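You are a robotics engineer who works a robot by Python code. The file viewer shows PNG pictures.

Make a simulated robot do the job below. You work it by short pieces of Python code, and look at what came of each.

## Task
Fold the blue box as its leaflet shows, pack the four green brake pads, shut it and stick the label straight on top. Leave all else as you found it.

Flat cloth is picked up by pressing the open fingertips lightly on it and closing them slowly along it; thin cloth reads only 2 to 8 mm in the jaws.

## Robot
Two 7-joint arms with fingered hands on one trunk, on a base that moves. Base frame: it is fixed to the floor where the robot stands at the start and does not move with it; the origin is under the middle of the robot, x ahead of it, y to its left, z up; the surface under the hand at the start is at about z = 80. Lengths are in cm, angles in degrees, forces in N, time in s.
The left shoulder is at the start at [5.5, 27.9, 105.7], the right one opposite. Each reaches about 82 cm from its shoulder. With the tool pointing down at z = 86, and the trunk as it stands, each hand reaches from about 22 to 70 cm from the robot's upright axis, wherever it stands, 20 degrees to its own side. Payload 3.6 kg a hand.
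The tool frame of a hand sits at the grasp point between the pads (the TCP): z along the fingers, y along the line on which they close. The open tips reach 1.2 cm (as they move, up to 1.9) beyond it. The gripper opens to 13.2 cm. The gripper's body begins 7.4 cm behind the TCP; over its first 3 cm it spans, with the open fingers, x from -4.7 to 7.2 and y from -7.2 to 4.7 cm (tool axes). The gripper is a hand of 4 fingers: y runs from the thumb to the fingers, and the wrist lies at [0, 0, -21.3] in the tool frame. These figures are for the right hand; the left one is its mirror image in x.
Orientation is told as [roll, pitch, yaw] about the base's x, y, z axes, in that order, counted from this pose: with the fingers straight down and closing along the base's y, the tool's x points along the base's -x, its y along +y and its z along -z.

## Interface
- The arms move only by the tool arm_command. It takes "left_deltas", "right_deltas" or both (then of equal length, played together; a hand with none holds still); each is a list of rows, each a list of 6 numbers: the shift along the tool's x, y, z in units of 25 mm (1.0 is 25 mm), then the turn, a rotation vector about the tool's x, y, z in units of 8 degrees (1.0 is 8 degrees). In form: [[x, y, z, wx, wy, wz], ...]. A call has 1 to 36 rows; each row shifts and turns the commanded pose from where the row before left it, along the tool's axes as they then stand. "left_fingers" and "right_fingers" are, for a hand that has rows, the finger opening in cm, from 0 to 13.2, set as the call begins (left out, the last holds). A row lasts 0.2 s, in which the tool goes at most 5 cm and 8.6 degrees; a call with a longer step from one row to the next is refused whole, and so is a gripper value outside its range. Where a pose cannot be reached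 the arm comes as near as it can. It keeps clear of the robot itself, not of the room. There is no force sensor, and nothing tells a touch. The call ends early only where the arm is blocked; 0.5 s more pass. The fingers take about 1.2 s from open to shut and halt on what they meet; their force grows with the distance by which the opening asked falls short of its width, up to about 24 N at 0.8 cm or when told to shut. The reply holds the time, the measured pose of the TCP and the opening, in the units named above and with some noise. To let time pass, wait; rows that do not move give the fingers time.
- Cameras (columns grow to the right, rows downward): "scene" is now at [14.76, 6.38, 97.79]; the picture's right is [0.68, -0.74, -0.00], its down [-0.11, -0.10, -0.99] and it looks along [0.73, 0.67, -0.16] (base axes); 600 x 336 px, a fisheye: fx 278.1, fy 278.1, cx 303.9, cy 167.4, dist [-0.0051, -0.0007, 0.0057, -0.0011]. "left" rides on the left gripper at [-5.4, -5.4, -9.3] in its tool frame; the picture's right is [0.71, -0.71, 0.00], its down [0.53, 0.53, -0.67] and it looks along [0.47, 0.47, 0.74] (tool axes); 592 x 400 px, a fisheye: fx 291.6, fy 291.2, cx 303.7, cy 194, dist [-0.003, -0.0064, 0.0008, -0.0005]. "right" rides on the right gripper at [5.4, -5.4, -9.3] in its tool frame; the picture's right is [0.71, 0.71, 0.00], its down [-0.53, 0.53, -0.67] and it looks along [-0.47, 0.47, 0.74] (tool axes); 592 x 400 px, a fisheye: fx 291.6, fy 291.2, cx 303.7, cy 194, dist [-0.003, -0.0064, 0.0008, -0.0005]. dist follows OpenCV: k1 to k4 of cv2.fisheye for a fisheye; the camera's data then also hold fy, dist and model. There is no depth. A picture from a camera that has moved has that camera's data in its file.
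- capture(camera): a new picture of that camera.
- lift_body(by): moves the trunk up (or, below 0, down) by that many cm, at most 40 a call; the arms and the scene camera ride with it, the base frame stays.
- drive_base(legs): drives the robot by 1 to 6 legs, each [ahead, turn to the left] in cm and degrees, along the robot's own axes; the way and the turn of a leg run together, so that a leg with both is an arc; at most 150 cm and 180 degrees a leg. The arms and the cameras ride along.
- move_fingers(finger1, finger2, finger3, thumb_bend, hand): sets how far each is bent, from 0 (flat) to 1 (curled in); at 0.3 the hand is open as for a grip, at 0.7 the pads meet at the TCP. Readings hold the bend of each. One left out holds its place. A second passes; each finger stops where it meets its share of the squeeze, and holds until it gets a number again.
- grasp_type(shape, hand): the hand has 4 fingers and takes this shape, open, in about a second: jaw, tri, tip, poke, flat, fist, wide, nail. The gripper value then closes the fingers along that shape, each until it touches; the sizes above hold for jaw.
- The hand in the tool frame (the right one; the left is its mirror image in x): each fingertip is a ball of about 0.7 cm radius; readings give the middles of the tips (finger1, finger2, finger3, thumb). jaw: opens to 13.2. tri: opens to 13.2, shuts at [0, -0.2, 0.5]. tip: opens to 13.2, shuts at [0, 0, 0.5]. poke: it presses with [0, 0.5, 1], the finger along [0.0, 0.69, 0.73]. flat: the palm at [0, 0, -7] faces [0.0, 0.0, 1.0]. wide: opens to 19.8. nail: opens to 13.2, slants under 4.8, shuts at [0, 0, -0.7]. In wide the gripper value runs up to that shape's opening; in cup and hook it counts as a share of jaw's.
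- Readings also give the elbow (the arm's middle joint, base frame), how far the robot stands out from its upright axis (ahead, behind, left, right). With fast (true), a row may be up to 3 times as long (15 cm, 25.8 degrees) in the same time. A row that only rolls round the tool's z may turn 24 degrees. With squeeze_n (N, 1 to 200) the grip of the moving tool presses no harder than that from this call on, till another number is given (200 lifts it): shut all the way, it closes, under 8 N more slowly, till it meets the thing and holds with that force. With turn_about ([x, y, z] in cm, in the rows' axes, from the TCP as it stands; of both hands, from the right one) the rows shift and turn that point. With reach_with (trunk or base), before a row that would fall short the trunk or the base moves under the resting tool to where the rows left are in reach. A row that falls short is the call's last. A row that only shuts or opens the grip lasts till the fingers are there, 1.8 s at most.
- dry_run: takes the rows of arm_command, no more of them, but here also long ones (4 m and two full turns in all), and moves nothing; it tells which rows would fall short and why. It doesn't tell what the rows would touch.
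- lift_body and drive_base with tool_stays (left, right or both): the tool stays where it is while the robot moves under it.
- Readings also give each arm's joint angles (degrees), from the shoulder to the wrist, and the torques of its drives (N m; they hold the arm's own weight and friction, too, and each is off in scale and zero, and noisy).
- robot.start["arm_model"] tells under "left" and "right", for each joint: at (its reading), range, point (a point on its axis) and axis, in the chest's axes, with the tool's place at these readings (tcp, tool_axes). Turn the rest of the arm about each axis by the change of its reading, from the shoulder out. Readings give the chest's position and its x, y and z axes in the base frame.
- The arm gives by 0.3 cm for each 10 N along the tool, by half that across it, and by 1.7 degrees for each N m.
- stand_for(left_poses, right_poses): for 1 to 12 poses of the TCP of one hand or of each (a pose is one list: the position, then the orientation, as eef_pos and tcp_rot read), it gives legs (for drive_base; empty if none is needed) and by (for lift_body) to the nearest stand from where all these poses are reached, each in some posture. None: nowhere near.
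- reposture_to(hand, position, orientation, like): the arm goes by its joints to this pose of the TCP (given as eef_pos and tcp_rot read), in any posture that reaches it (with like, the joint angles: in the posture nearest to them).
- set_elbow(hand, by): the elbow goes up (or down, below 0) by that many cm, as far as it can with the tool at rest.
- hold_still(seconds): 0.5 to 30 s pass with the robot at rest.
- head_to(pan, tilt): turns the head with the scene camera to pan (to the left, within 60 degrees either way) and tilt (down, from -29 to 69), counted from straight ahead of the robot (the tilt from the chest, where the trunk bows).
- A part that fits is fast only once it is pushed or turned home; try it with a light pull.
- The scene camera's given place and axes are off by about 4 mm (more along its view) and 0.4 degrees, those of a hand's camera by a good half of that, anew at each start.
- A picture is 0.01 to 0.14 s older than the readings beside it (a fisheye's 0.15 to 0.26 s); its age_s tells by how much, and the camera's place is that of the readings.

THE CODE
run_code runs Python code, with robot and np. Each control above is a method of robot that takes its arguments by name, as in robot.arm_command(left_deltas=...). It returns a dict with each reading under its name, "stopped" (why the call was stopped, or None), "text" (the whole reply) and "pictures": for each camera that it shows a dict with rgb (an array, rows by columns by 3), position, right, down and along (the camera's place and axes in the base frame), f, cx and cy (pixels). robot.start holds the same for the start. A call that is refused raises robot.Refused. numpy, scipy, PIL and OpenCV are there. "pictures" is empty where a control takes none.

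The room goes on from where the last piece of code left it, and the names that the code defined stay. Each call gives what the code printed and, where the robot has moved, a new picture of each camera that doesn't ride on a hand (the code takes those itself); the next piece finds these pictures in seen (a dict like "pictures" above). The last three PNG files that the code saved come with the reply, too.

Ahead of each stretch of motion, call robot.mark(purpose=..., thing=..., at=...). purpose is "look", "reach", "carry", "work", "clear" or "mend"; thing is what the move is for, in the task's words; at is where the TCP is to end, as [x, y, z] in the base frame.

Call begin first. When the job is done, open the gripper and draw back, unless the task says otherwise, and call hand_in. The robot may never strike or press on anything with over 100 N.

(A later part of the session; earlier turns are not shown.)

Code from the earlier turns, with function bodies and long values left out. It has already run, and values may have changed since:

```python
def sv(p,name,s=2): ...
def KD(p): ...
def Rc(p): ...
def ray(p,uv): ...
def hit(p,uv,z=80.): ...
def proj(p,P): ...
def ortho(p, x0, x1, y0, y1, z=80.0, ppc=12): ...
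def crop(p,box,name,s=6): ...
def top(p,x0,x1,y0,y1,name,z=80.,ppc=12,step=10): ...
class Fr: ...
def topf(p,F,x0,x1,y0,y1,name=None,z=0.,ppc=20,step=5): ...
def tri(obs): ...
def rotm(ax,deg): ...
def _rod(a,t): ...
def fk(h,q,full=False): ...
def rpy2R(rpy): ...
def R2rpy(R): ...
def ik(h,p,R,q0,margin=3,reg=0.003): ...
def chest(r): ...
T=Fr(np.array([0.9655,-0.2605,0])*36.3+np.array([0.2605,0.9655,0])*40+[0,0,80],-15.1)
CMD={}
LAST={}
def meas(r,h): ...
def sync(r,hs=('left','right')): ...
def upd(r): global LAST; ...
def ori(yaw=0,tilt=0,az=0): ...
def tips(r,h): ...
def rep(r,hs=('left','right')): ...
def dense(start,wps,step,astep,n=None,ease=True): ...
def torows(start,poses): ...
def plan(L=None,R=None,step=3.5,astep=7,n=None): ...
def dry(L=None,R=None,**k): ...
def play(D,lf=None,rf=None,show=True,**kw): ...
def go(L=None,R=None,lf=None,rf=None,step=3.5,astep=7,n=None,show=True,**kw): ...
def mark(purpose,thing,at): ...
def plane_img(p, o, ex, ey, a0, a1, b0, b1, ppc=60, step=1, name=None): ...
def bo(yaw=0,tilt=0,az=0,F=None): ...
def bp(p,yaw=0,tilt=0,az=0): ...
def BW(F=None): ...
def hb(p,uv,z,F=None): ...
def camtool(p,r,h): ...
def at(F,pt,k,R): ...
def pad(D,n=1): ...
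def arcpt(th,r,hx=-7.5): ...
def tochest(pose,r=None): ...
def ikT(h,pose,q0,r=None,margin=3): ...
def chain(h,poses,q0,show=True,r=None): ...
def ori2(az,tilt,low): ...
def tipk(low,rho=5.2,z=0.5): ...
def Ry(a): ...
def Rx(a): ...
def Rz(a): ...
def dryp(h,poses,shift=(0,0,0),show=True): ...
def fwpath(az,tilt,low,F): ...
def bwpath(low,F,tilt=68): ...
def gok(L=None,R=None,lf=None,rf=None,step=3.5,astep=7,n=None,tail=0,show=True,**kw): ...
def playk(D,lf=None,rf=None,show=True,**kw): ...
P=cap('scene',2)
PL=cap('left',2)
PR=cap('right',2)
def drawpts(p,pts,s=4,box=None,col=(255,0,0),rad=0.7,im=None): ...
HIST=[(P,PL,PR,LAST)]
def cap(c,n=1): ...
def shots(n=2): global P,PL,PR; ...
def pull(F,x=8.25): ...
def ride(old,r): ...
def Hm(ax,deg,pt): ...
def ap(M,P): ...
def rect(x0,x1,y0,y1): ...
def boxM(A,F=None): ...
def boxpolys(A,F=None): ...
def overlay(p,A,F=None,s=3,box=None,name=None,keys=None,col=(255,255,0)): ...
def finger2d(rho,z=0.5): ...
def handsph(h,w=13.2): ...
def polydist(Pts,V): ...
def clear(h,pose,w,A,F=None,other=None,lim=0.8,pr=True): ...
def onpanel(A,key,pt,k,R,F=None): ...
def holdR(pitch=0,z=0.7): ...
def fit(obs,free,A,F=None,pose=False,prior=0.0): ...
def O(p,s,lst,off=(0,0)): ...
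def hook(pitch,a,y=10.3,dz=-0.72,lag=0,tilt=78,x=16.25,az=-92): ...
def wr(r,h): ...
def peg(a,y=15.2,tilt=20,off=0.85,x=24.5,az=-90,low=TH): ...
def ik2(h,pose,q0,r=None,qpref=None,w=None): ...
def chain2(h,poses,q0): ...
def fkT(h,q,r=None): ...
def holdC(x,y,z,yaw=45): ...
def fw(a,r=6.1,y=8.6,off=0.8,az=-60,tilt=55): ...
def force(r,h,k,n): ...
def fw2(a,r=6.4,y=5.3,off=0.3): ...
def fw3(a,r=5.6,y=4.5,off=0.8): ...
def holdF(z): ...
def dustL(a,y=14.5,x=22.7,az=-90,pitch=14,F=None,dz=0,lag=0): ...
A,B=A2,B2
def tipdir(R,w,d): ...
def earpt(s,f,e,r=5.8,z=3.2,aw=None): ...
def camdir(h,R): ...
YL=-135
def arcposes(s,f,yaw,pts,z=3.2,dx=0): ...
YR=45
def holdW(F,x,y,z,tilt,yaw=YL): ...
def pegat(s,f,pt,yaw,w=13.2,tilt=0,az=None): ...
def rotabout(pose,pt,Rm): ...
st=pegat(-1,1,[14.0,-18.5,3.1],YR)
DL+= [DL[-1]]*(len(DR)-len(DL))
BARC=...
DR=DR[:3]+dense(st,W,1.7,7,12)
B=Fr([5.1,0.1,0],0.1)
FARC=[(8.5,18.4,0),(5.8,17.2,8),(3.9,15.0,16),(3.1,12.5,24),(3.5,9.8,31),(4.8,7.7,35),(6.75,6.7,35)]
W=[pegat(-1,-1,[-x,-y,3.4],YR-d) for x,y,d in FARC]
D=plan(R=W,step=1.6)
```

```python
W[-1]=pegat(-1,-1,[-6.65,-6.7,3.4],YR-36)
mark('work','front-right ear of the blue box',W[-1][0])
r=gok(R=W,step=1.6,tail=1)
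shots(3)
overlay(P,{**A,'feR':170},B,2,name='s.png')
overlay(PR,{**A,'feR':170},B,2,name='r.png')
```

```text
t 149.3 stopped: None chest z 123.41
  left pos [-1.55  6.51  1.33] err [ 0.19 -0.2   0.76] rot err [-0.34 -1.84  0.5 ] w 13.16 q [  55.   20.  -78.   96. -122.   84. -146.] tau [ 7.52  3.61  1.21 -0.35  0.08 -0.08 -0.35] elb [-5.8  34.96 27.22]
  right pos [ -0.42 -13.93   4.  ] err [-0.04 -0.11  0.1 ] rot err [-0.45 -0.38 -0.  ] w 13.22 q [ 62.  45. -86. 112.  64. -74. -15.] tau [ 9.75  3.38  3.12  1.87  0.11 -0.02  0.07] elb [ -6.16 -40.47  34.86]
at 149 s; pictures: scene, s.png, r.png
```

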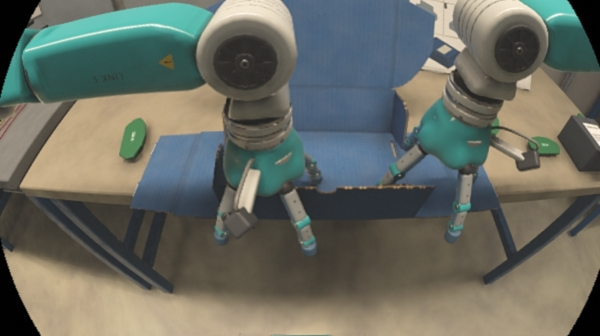

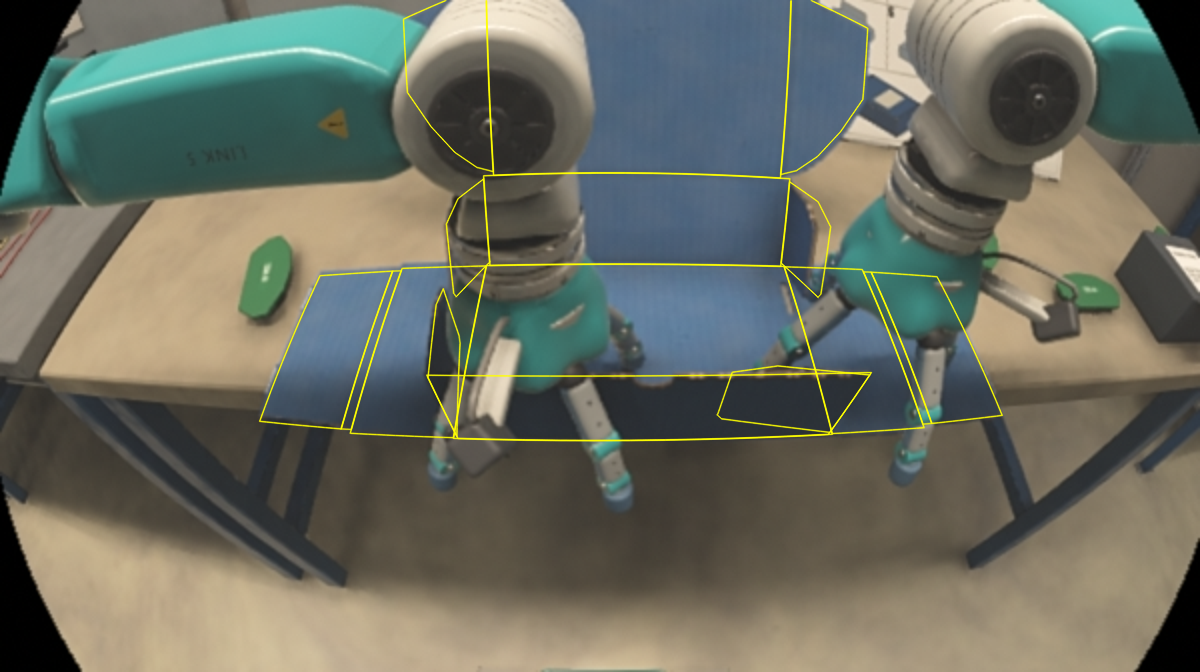

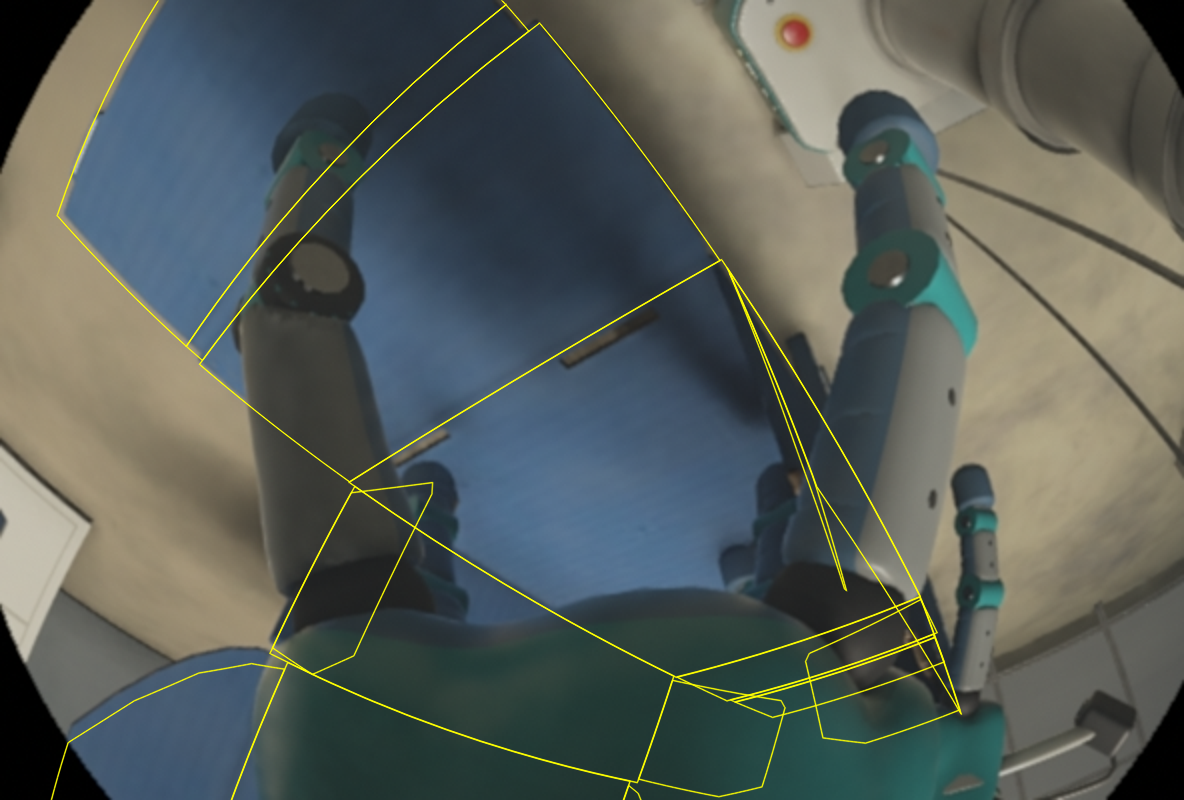

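```python
PRo=HIST[-2][2]
print('edge',T.l(hit(PRo,[[520/2,20/2],[522/2,90/2]],80)).round(2),T.l(hit(PRo,[[534/2,20/2],[535/2,90/2]],80)).round(2),'corner',T.l(hit(PRo,[[657/2,111/2],[654/2,360/2]],80.1)).round(2))
crop(PRo,(220,0,360,110),'a.png',8)
def hk(s,pt,tilt,az=0,yaw=None,w=13.2):
    yaw=(YR if s<0 else YL) if yaw is None else yaw
    k=tipdir(ori(yaw),w,[1,-s,0]); return at(B,pt,k,ori(yaw,tilt,-s*az))
def flapangle(h,pose,w,s,A,lo=0,hi=125):
    S,N=handsph(h,w); C=S[:,:3]@pose[1].T+pose[0]; sd='R' if s<0 else 'L'
    for a in np.arange(hi,lo-0.1,-1.):
        V=boxpolys({**A,'out'+sd:a},B); best=None
        for k in ('out','in'):
            d=polydist(C,V[k+sd])-S[:,3]-0.08
            if d.min()<0: return a,k,str(N[d.argmin()]),B.l(C[d.argmin()]).round(1)
    return None
q0=LAST['right_joint angles']
for tilt,az in ((40,0),(40,20),(45,35),(32,10)):
    print(tilt,az); p=hk(-1,[-5.9,-24.5,-2.3],tilt,az); chain2('right',[p],q0); clear('right',p,13.2,A,B,lim=1.0); dryp('right',[p])
```

```text
edge [[  0.72 -29.95   0.  ]
 [  0.75 -28.29   0.  ]] [[  0.41 -29.93   0.  ]
 [  0.45 -28.28   0.  ]] corner [[ -2.29 -27.79   0.1 ]
 [ -2.55 -20.56   0.1 ]]
40 0
    [ 13.  63. -76. 118. -19. -57. -37.] err 0.00 elb [-27. -52.  28.]
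   inR/f3mid:-0.0 TABLE/thdist:0.1 TABLE/f3dist:0.2 inR/f3dist:0.4 inR/f3prox:0.8
every row is in reach
40 20
    [ 10.  67. -71. 114. -19. -35. -32.] err 0.00 elb [-29. -53.  29.]
   TABLE/thdist:-0.6 inR/f3mid:0.0 TABLE/f3dist:0.2 TABLE/thmid:0.2 inR/f3dist:0.4 inR/f3prox:0.6
every row is in reach
45 35
    [ -2.  63. -55. 106.  -8. -13. -46.] err 0.00 elb [-33. -52.  27.]
   TABLE/thdist:-0.7 TABLE/thmid:-0.5 TABLE/f3dist:0.2 inR/f3mid:0.2 inR/f3dist:0.5 inR/f3prox:0.6 TABLE/f3mid:1.0
every row is in reach
32 10
    [ 16.  67. -75. 120.  -4. -48. -42.] err 0.00 elb [-26. -53.  30.]
   inR/f3mid:-0.3 TABLE/thdist:-0.1 TABLE/f3dist:0.2 inR/f3dist:0.3 inR/f3prox:0.4 TABLE/thmid:0.6 TABLE/f3mid:0.9
every row is in reach
at 149 s; pictures: scene, a.png
```

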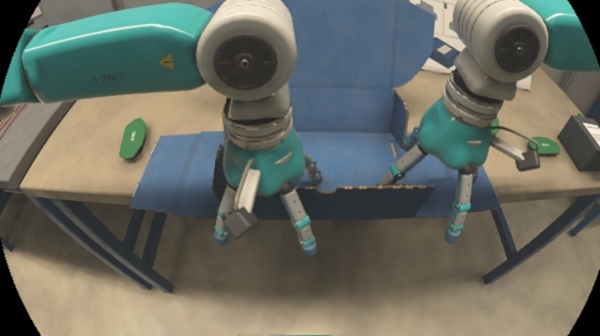

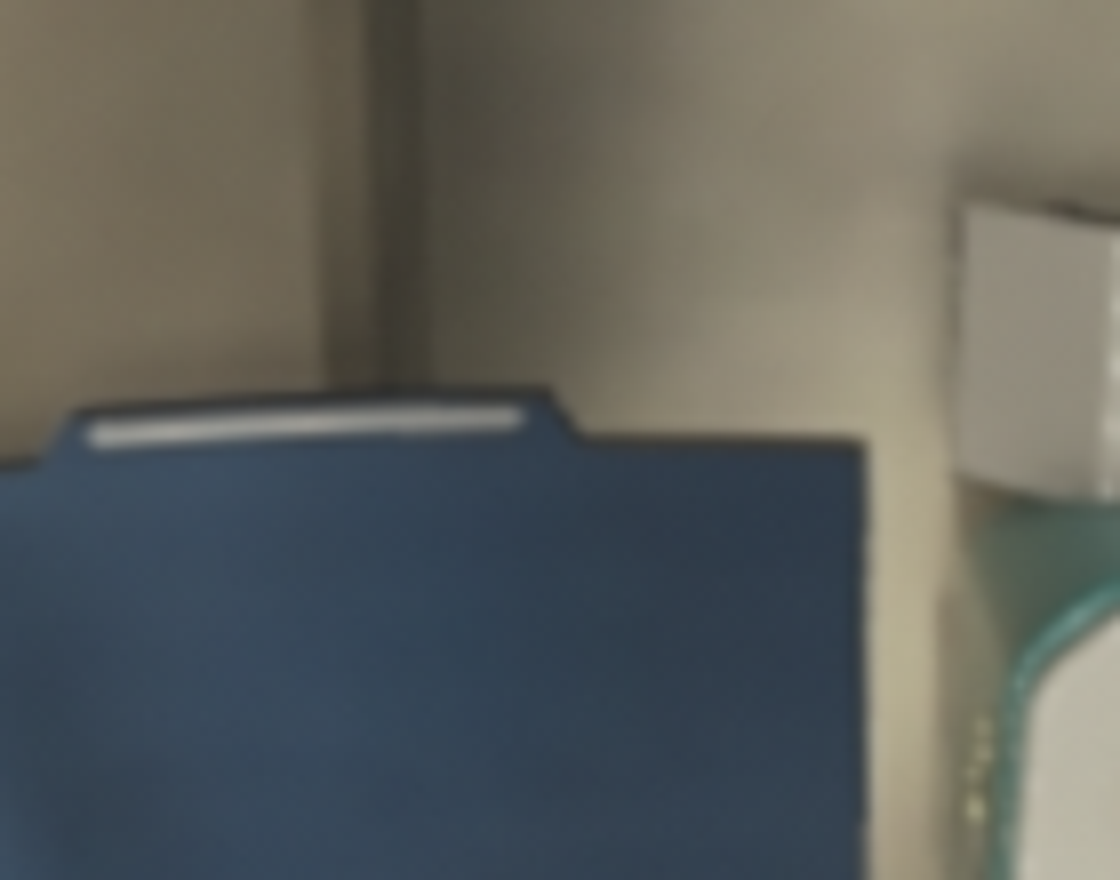

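```python
def arcpt(s,a,r,off,x):
    a=np.radians(a); return [x,s*(12.4+r*np.cos(a)+off*np.sin(a)),0.1+r*np.sin(a)-off*np.cos(a)]
def hk(s,pt,tilt,dy=0,az=0,w=13.2):
    y0=(YR if s<0 else YL); k=tipdir(ori(y0),w,[1,-s,0]); return at(B,pt,k,ori(y0+s*dy,tilt,-s*az))
A.update(feR=87)
WA=[pegat(-1,-1,[-4.7,-8.6,3.4],YR-35),pegat(-1,-1,[-4.3,-13.9,3.5],YR-32),hk(-1,[-3,-23,3.3],12,24),hk(-1,[-8.6,-24.3,1.8],27,17),hk(-1,[-9.0,-24.5,-1.7],38,14),hk(-1,[-7.8,-24.5,-2.5],40,14),hk(-1,[-6.0,-24.5,-2.4],40,14)]
D=plan(R=WA,step=2.8)
for p in D['right']:
    o=[q for q in clear('right',p,13.2,A,B,other=('left',CMD['left'],13.2),lim=0.6,pr=False)]
    print(B.l(p[0]).round(1),[(float(x),y,str(z)) for x,y,z in o[:3]])
print(dryp('right',D['right']))
LIFT=[(8,12.1,2.3,-5.9,40,14),(18,12.2,2.2,-5.8,39,12),(28,12.4,2.2,-5.0,36,9),(38,12.6,2.2,-3.8,31,6),(48,12.8,2.1,-2.0,24,3),(57,13.0,1.9,0.3,16,1),(65,13.2,1.6,2.8,8,0),(72,13.4,1.3,4.6,2,0),(80,13.5,1.0,5.16,0,0),(88,13.6,0.8,5.16,0,0)]
WB=[hk(-1,arcpt(-1,a,r,off,x),t,dy) for a,r,off,x,t,dy in LIFT]
for l,p in zip(LIFT,WB):
    fa=flapangle('right',p,13.2,-1,A); print(l[0],fa,end='')
    clear('right',p,13.2,{**A,'outR':fa[0]+1},B,other=('left',CMD['left'],13.2),lim=0.6)
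print(dryp('right',WA+WB))
```

```text
[ -3.6 -15.7   3.9] []
[ -3.1 -18.2   3.9] [(-0.7, 'feR', 'f2mid'), (-0.6, 'feR', 'f2prox'), (0.5, 'feR', 'f2dist')]
[ -2.7 -20.8   4. ] [(0.4, 'feR', 'f2mid'), (0.5, 'feR', 'f2dist')]
[ -4.6 -22.3   3.6] []
[ -6.8 -23.7   3.1] []
[ -8.9 -25.1   2.6] []
[-10.9 -26.1   1.6] []
[-12.8 -27.    0.4] []
[-14.6 -27.7  -0.9] []
[-14.4 -28.1  -3.4] [(0.5, 'inR', 'f3dist')]
[-13.6 -28.3  -5.7] []
[-11.1 -28.3  -6. ] [(0.1, 'inR', 'f3mid'), (0.3, 'TABLE', 'f3dist'), (0.5, 'inR', 'f3dist')]
every row is in reach
True
8 (np.float64(8.0), 'in', 'f3mid', array([ -7.8, -25. ,   1. ]))   TABLE/f3dist:0.2 inR/f3mid:0.2 inR/f3dist:0.5
18 (np.float64(18.0), 'in', 'f3mid', array([ -7.6, -25. ,   3.3]))   inR/f3mid:0.2 inR/f3dist:0.4
28 (np.float64(28.0), 'in', 'f3mid', array([ -7.6, -25. ,   6. ]))   inR/f3mid:0.1 inR/f3prox:0.2 inR/f3dist:0.5
38 (np.float64(39.0), 'in', 'f3prox', array([ -7.7, -25. ,   9.3]))   inR/f3prox:0.2 inR/f3mid:0.4
48 (np.float64(47.0), 'in', 'f3mid', array([ -4. , -23.3,  10.7]))   inR/f3prox:0.0 inR/f3mid:0.1 inR/f3dist:0.3
57 (np.float64(56.0), 'in', 'f3mid', array([ -0.7, -21.5,  12.1]))   inR/f3mid:0.2 inR/f3dist:0.3 inR/f3prox:0.6
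65 (np.float64(64.0), 'in', 'f3mid', array([  2.6, -19.4,  13. ]))   inR/f3mid:0.0 inR/f3dist:0.1
72 (np.float64(72.0), 'in', 'f3mid', array([  4.6, -17.8,  14. ]))   inR/f3mid:0.2 inR/f2mid:0.3 inR/f3dist:0.3 inR/f2dist:0.4
80 (np.float64(80.0), 'in', 'f3mid', array([  5.2, -15.7,  14.8]))   inR/f2mid:0.1 inR/f3mid:0.1 inR/f2dist:0.2 inR/f3dist:0.2
88 (np.float64(88.0), 'in', 'f3mid', array([  5.2, -13.7,  15.3]))   inR/f2mid:0.1 inR/f3mid:0.1 inR/f2dist:0.2 inR/f3dist:0.2
every row is in reach
True
at 149 s; pictures: scene
```

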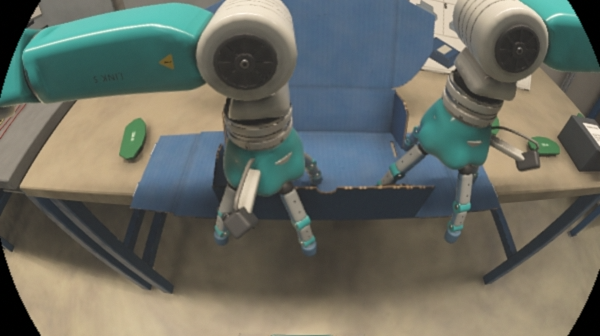

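```python
mark('reach','right side wall of the blue box',WA[-1][0])
r=gok(R=WA,step=2.6,tail=1)
shots(3)
overlay(P,A,B,2,name='s.png')
overlay(PR,A,B,2,name='r.png')
crop(P,(360,70,540,270),'b.png',5)
```

```text
t 152.4 stopped: None chest z 123.45
  left pos [-1.53  6.52  1.31] err [ 0.21 -0.18  0.74] rot err [-0.28 -1.92  0.2 ] w 13.11 q [  55.   20.  -78.   96. -122.   84. -146.] tau [ 7.92  2.89  1.01 -0.25  0.23 -0.01 -0.22] elb [-5.8  34.96 27.22]
  right pos [ -5.86 -28.24  -5.85] err [ 0.1  -0.06  0.19] rot err [-0.3  -0.19 -0.24] w 13.15 q [ 28.  61. -97. 118. -22. -64.  -9.] tau [ 5.37  7.19  0.94  2.83 -0.39 -0.44  0.08] elb [-21.58 -50.78  28.73]
at 152 s; pictures: scene, s.png, r.png, b.png
```

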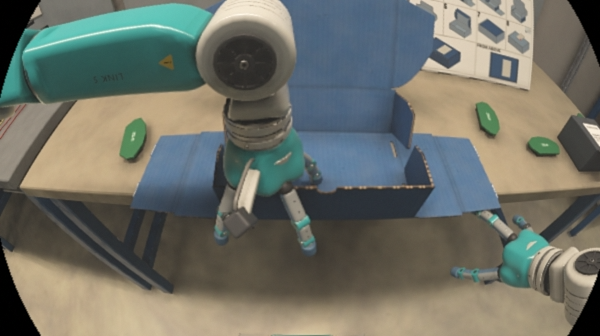

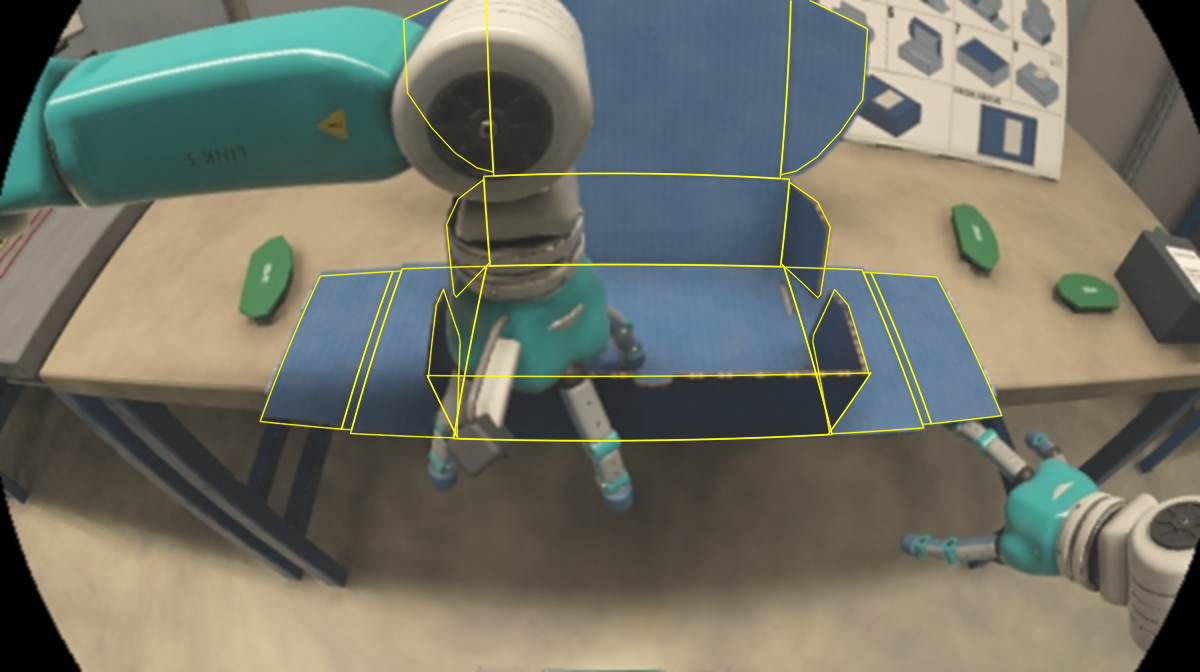

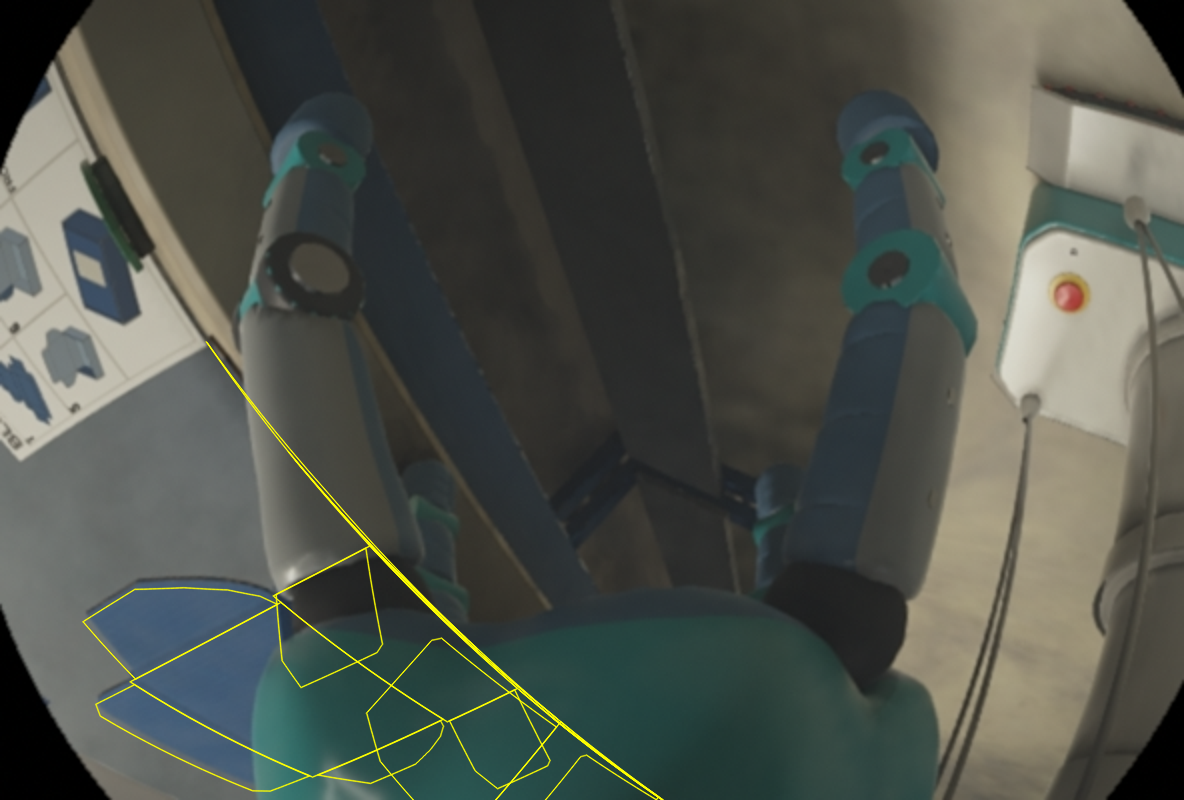

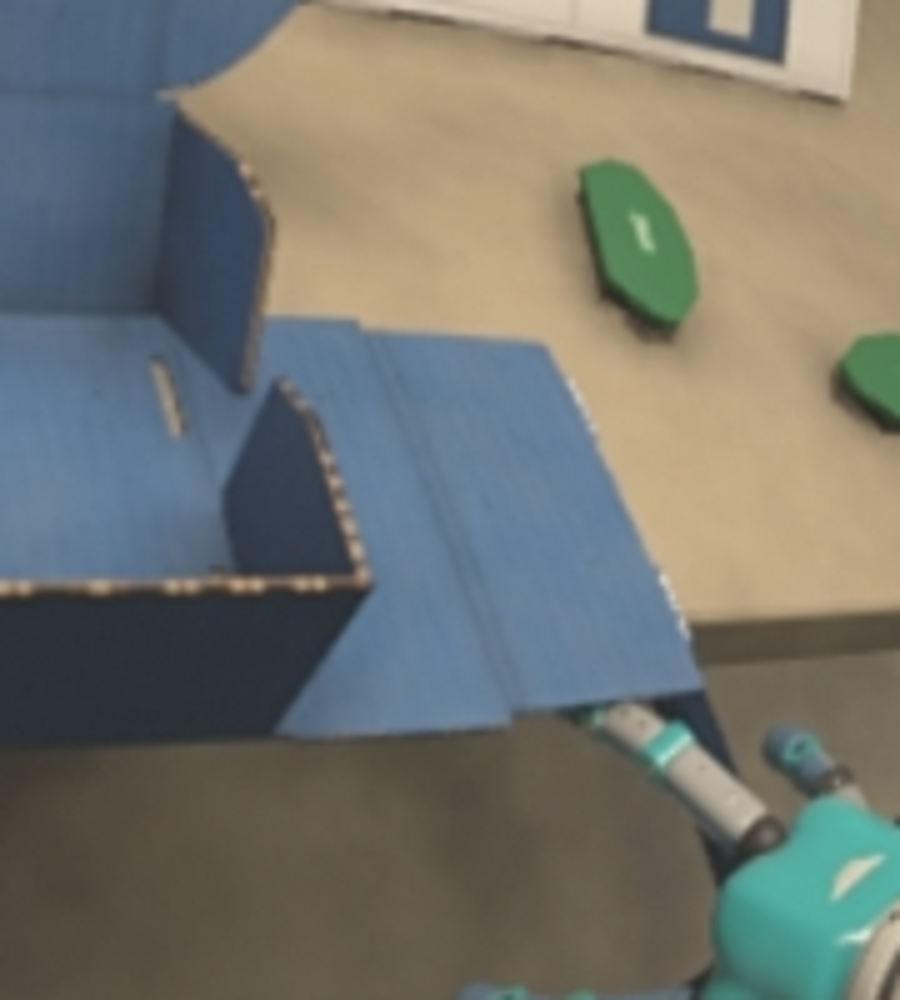

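```python
A.update(feR=88)
LIFT=[(3,12.1,2.3,-5.8,41,14),(10,12.1,2.3,-5.75,41,14),(18,12.2,2.2,-5.6,40,12),(28,12.4,2.2,-4.7,37,9),(38,12.6,2.2,-3.5,31,6),(48,12.8,2.1,-1.8,24,3),(57,13.0,1.9,0.3,16,1),(65,13.2,1.6,2.8,8,0),(72,13.4,1.3,4.6,2,0),(80,13.5,1.0,5.16,0,0),(88,13.5,0.8,5.16,0,0)]
WB=[hk(-1,arcpt(-1,a,r_,off,x),t,dy) for a,r_,off,x,t,dy in LIFT]
D={'right':dense(CMD['right'],WB[:3],1,7,5)+dense(WB[2],WB[3:],2.0,6,14)}
mark('work','right side wall of the blue box',WB[-1][0])
r=playk(pad(D,1))
shots(3)
A.update(outR=88,beR=89,feR=90)
overlay(P,A,B,2,name='s.png')
overlay(PR,A,B,2,name='r.png')
overlay(PL,A,B,2,name='l.png')
print(r['text'][:300])
```

```text
t 156.9 stopped: None chest z 123.5
  left pos [-1.51  6.49  1.32] err [ 0.23 -0.22  0.75] rot err [-0.28 -1.92  0.3 ] w 13.15 q [  55.   20.  -78.   96. -123.   84. -146.] tau [ 6.51  3.32  1.09  0.42  0.36 -0.22 -0.3 ] elb [-5.8  34.96 27.22]
  right pos [  5.11 -18.76  14.26] err [-0.02 -0.03  0.2 ] rot err [-0.49 -0.35  0.1 ] w 13.15 q [ 80.  57. -91. 113.  84. -70. -63.] tau [12.01  3.64  4.37  0.37  0.01  0.09  0.17] elb [ -6.1  -43.68  45.98]
time: 156.9
left_eef_pos: [45.7, 35.82, 81.32]
left_tcp_rot: [-0.7, -0.8, -156.1]
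left_gripper_width: 13.15
left_shape: jaw
left_bend: [0.3, 0.3, 0.3, 0.3]
left_fingertips: [[-7.3, 0.04, 0.52], [-0.01, 7.23, 0.56], [7.35, 0.08, 0.46], [0.03, -7.3, 0.51]]
left_joint angles: [55.0, 20.1, -77.7, 95.6,
at 157 s; pictures: scene, s.png, r.png, l.png
```

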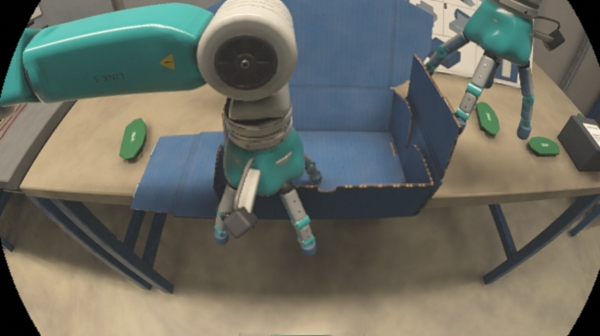

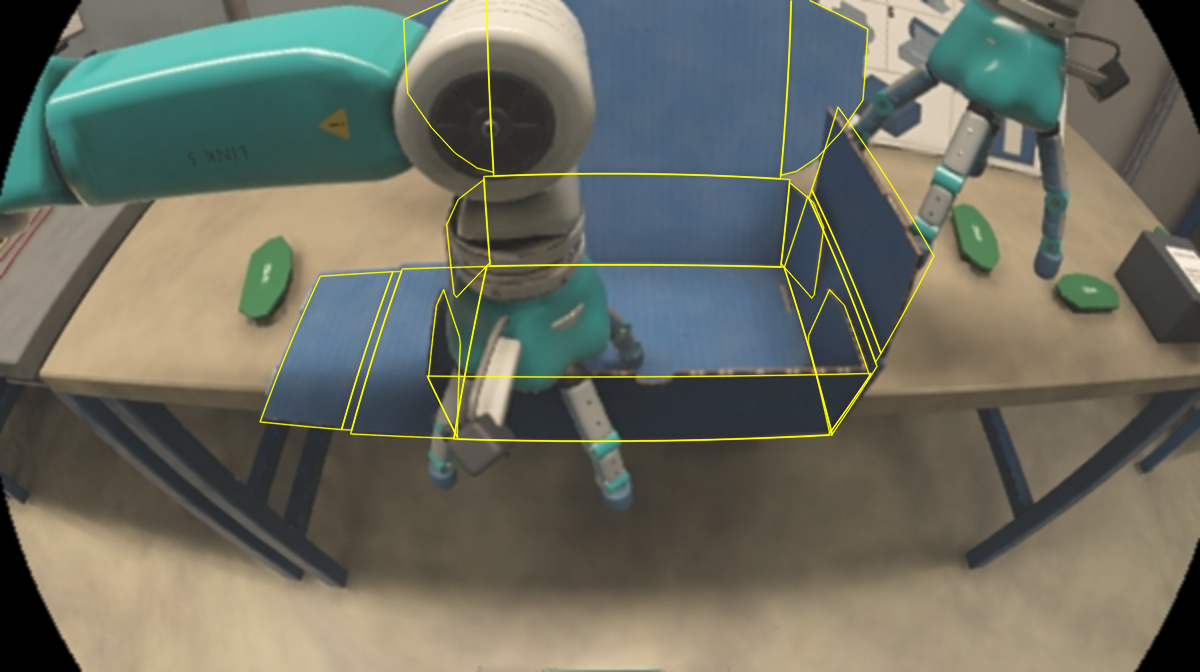

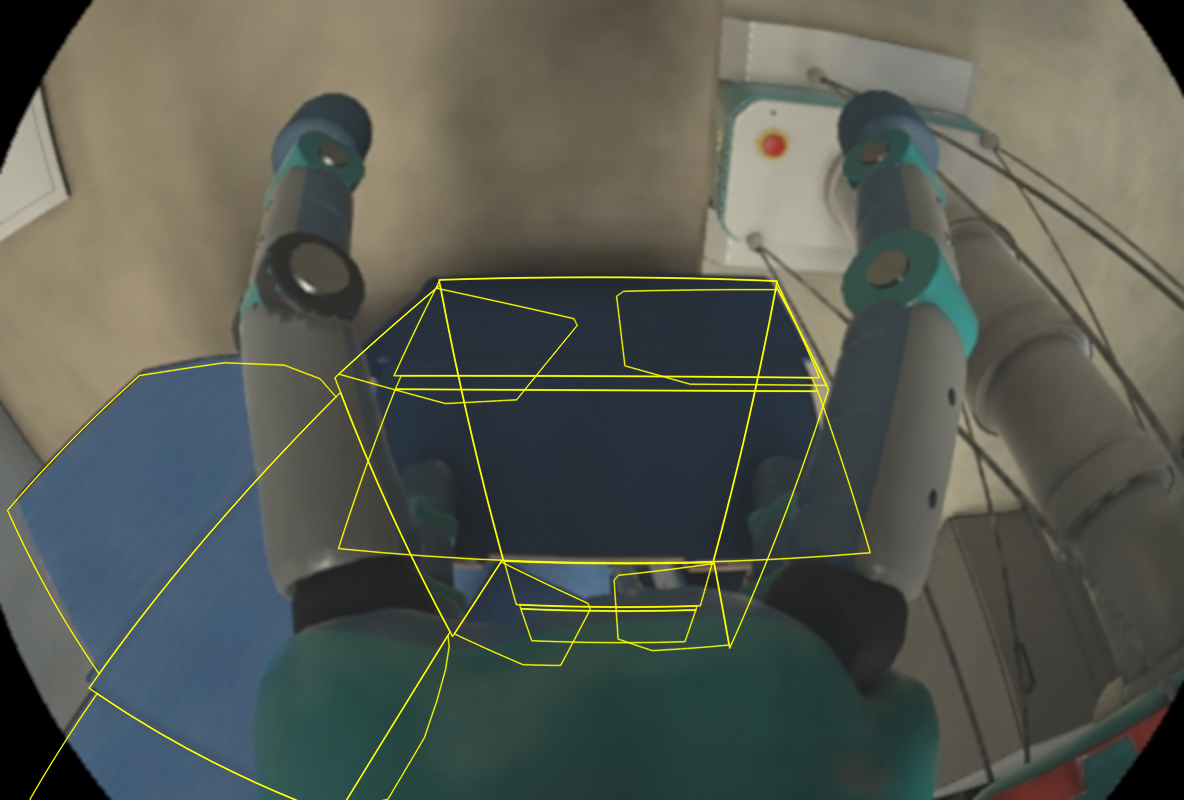

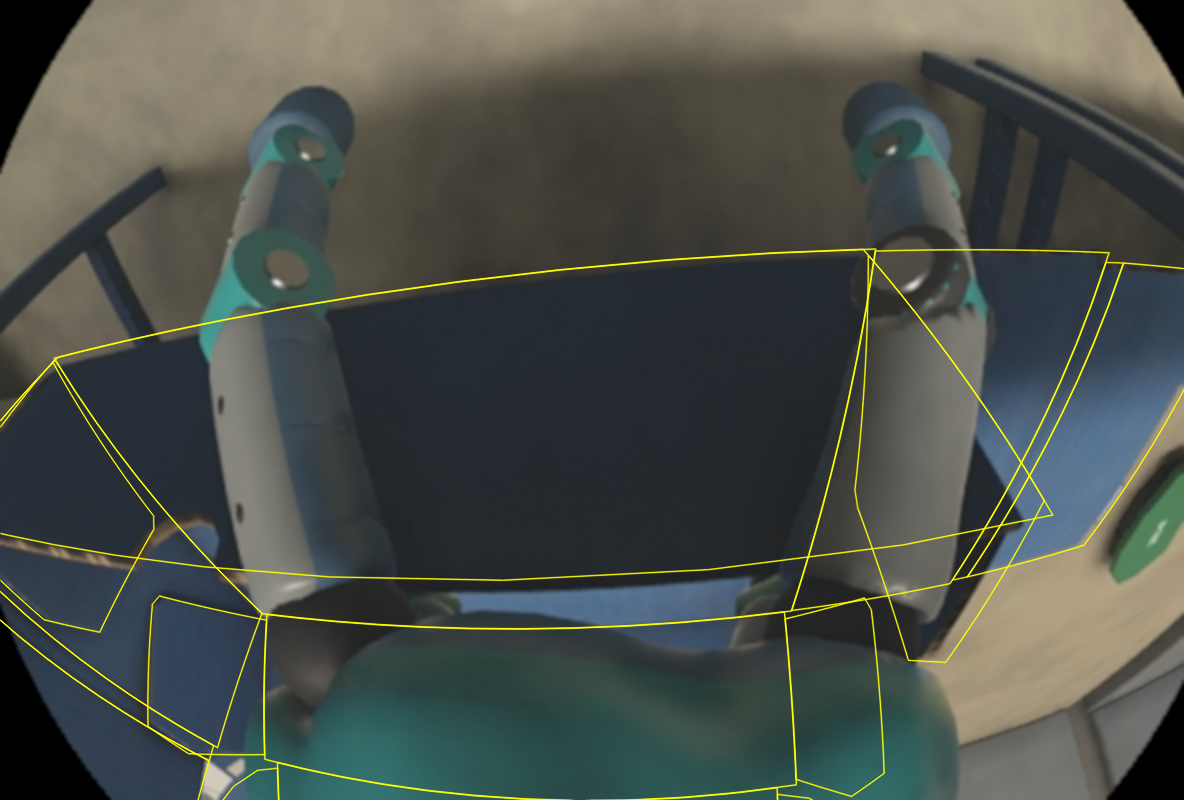

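```python
def rollpt(s,b,d=5.8,py=12.2,pz=7.8,x=5.16):
    b=np.radians(b); return [x,s*(py-d*np.sin(b)+0.78*np.cos(b)),pz+d*np.cos(b)+0.78*np.sin(b)]
WC=[hk(-1,rollpt(-1,b),0) for b in (10,20,30,40,50)]
mark('work','inner panel of the right side wall',WC[-1][0])
r=gok(R=WC,step=1.1,tail=1)
shots(3)
A.update(outR=91,topR=25,inR=25)
overlay(P,A,B,2,name='s.png')
crop(P,(340,40,500,230),'b.png',6)
crop(PL,(0,180,200,400),'l.png',5)
print(r['right_fingertips'])
```

```text
t 158.8 stopped: None chest z 123.41
  left pos [-1.51  6.5   1.28] err [ 0.23 -0.21  0.71] rot err [-0.34 -1.84  0.2 ] w 13.0 q [  54.   20.  -77.   96. -123.   85. -146.] tau [ 7.11  2.24  0.96 -0.01  0.4   0.01 -0.27] elb [-6.17 34.96 26.93]
  right pos [  5.1  -13.51  12.92] err [-0.02 -0.19  0.29] rot err [-0.21 -0.35  0.1 ] w 13.15 q [ 80.  48. -91. 109.  83. -70. -57.] tau [11.76  2.48  4.15  0.31  0.11  0.26  0.13] elb [ -3.32 -38.9   44.48]
[[7.28, 0.03, 0.53], [0.0, 7.35, 0.45], [-7.19, -0.03, 0.5], [-0.02, -7.16, 0.56]]
at 159 s; pictures: scene, s.png, b.png, l.png
```

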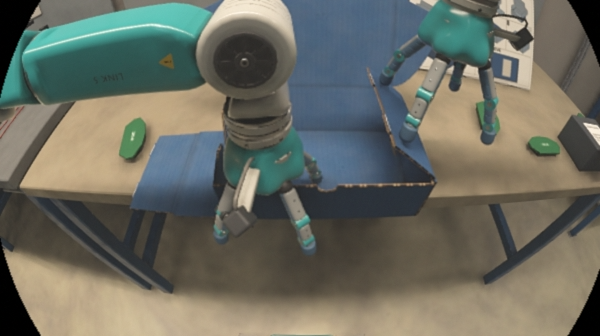

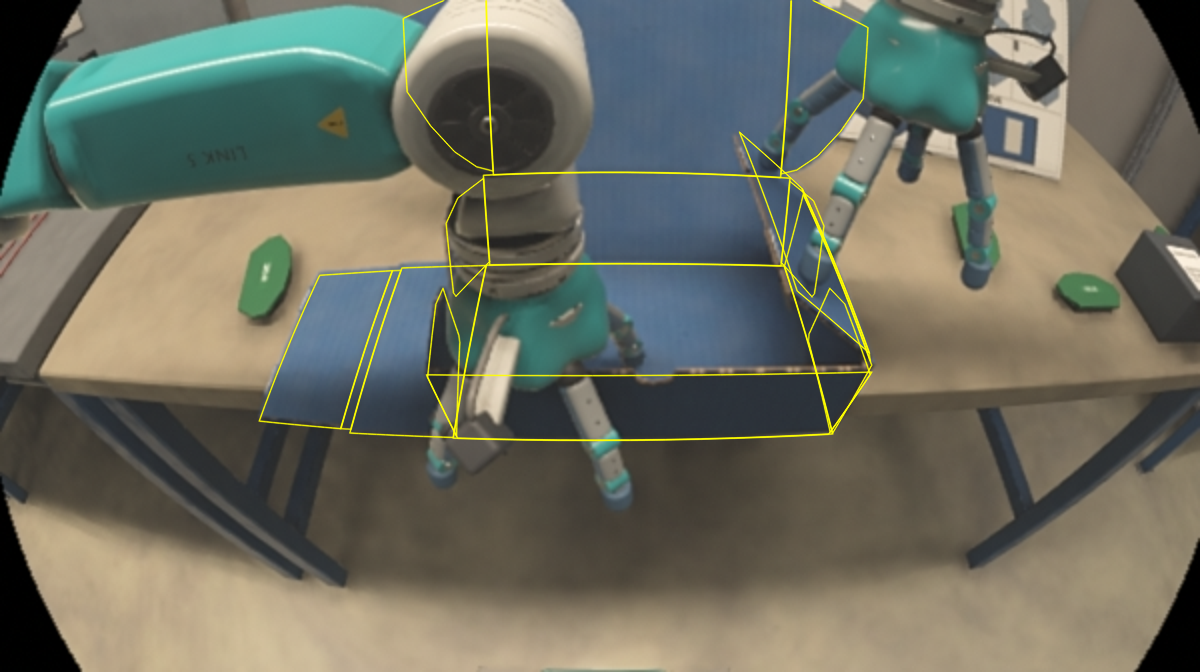

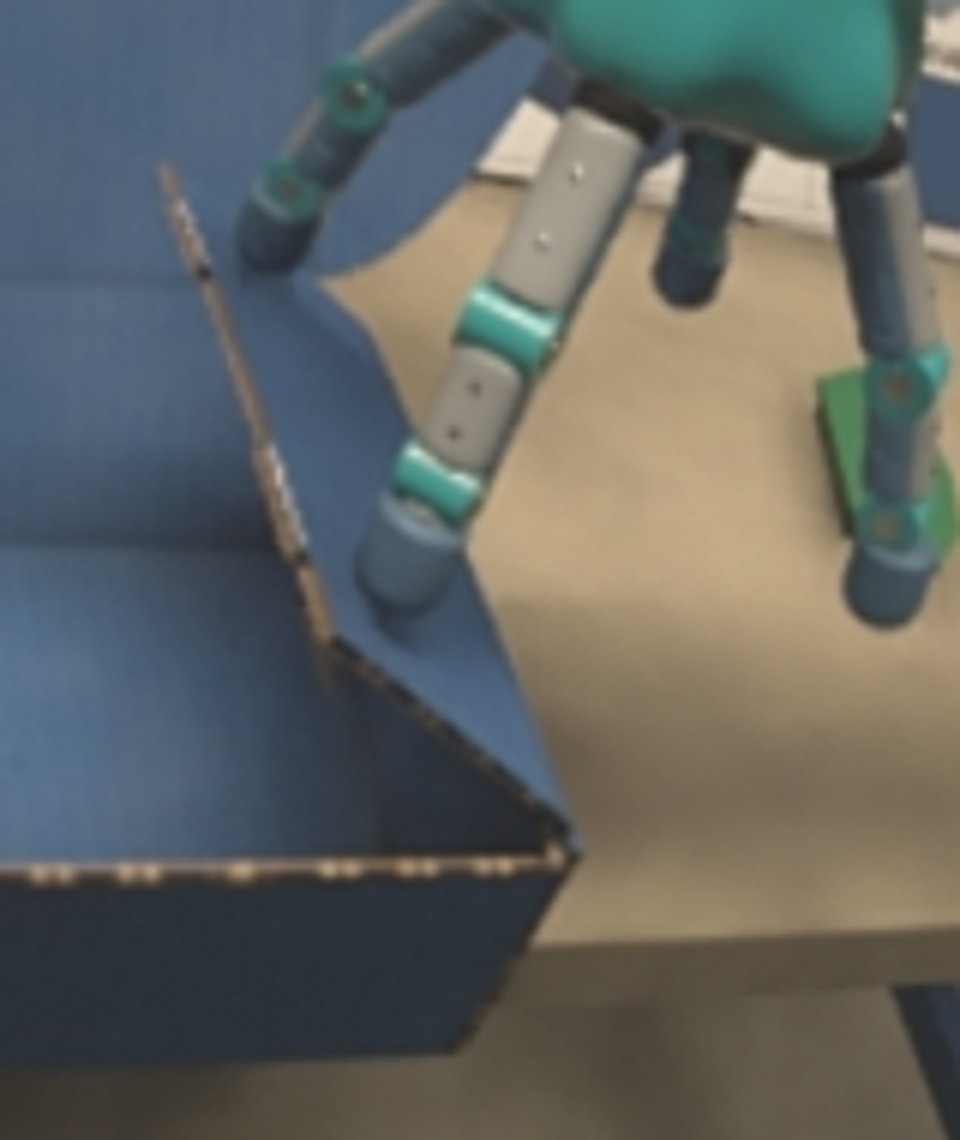

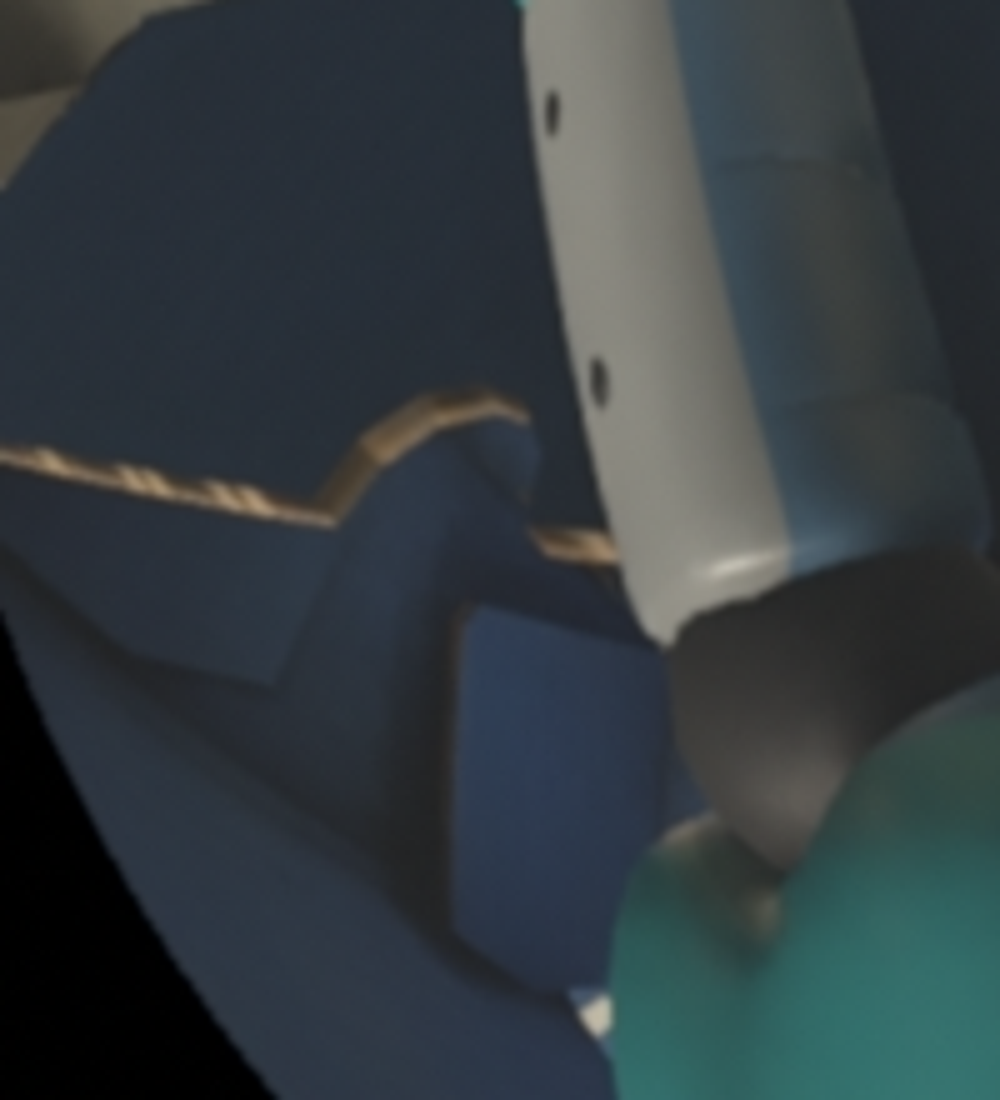

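```python
WC=[hk(-1,rollpt(-1,b,d=5.9,py=12.1,pz=7.75),0) for b in (60,70,80,90,100)]
mark('work','inner panel of the right side wall',WC[-1][0])
r=gok(R=WC,step=1.1,tail=1)
shots(3)
A.update(outR=90,topR=50,inR=50)
overlay(P,A,B,2,name='s.png')
crop(P,(320,40,480,230),'b.png',6)
crop(PL,(0,180,200,400),'l.png',5)
print(r['right_fingertips'])
```

```text
t 160.5 stopped: None chest z 123.41
  left pos [-1.51  6.51  1.29] err [ 0.23 -0.19  0.72] rot err [-0.36 -1.98  0.2 ] w 13.11 q [  54.   20.  -77.   96. -123.   85. -146.] tau [ 6.5   2.99  1.13  0.54  0.52 -0.14 -0.29] elb [-6.17 34.96 26.93]
  right pos [  5.06 -11.21   8.27] err [-0.06  0.    0.28] rot err [ 0.35 -0.49 -0.1 ] w 13.21 q [ 76.  41. -93. 103.  78. -68. -55.] tau [11.    2.89  2.59  0.11 -0.19 -0.21  0.14] elb [ -2.48 -36.67  40.91]
[[7.28, 0.03, 0.53], [0.0, 7.35, 0.45], [-7.4, -0.02, 0.54], [-0.02, -7.16, 0.56]]
at 160 s; pictures: scene, s.png, b.png, l.png
```

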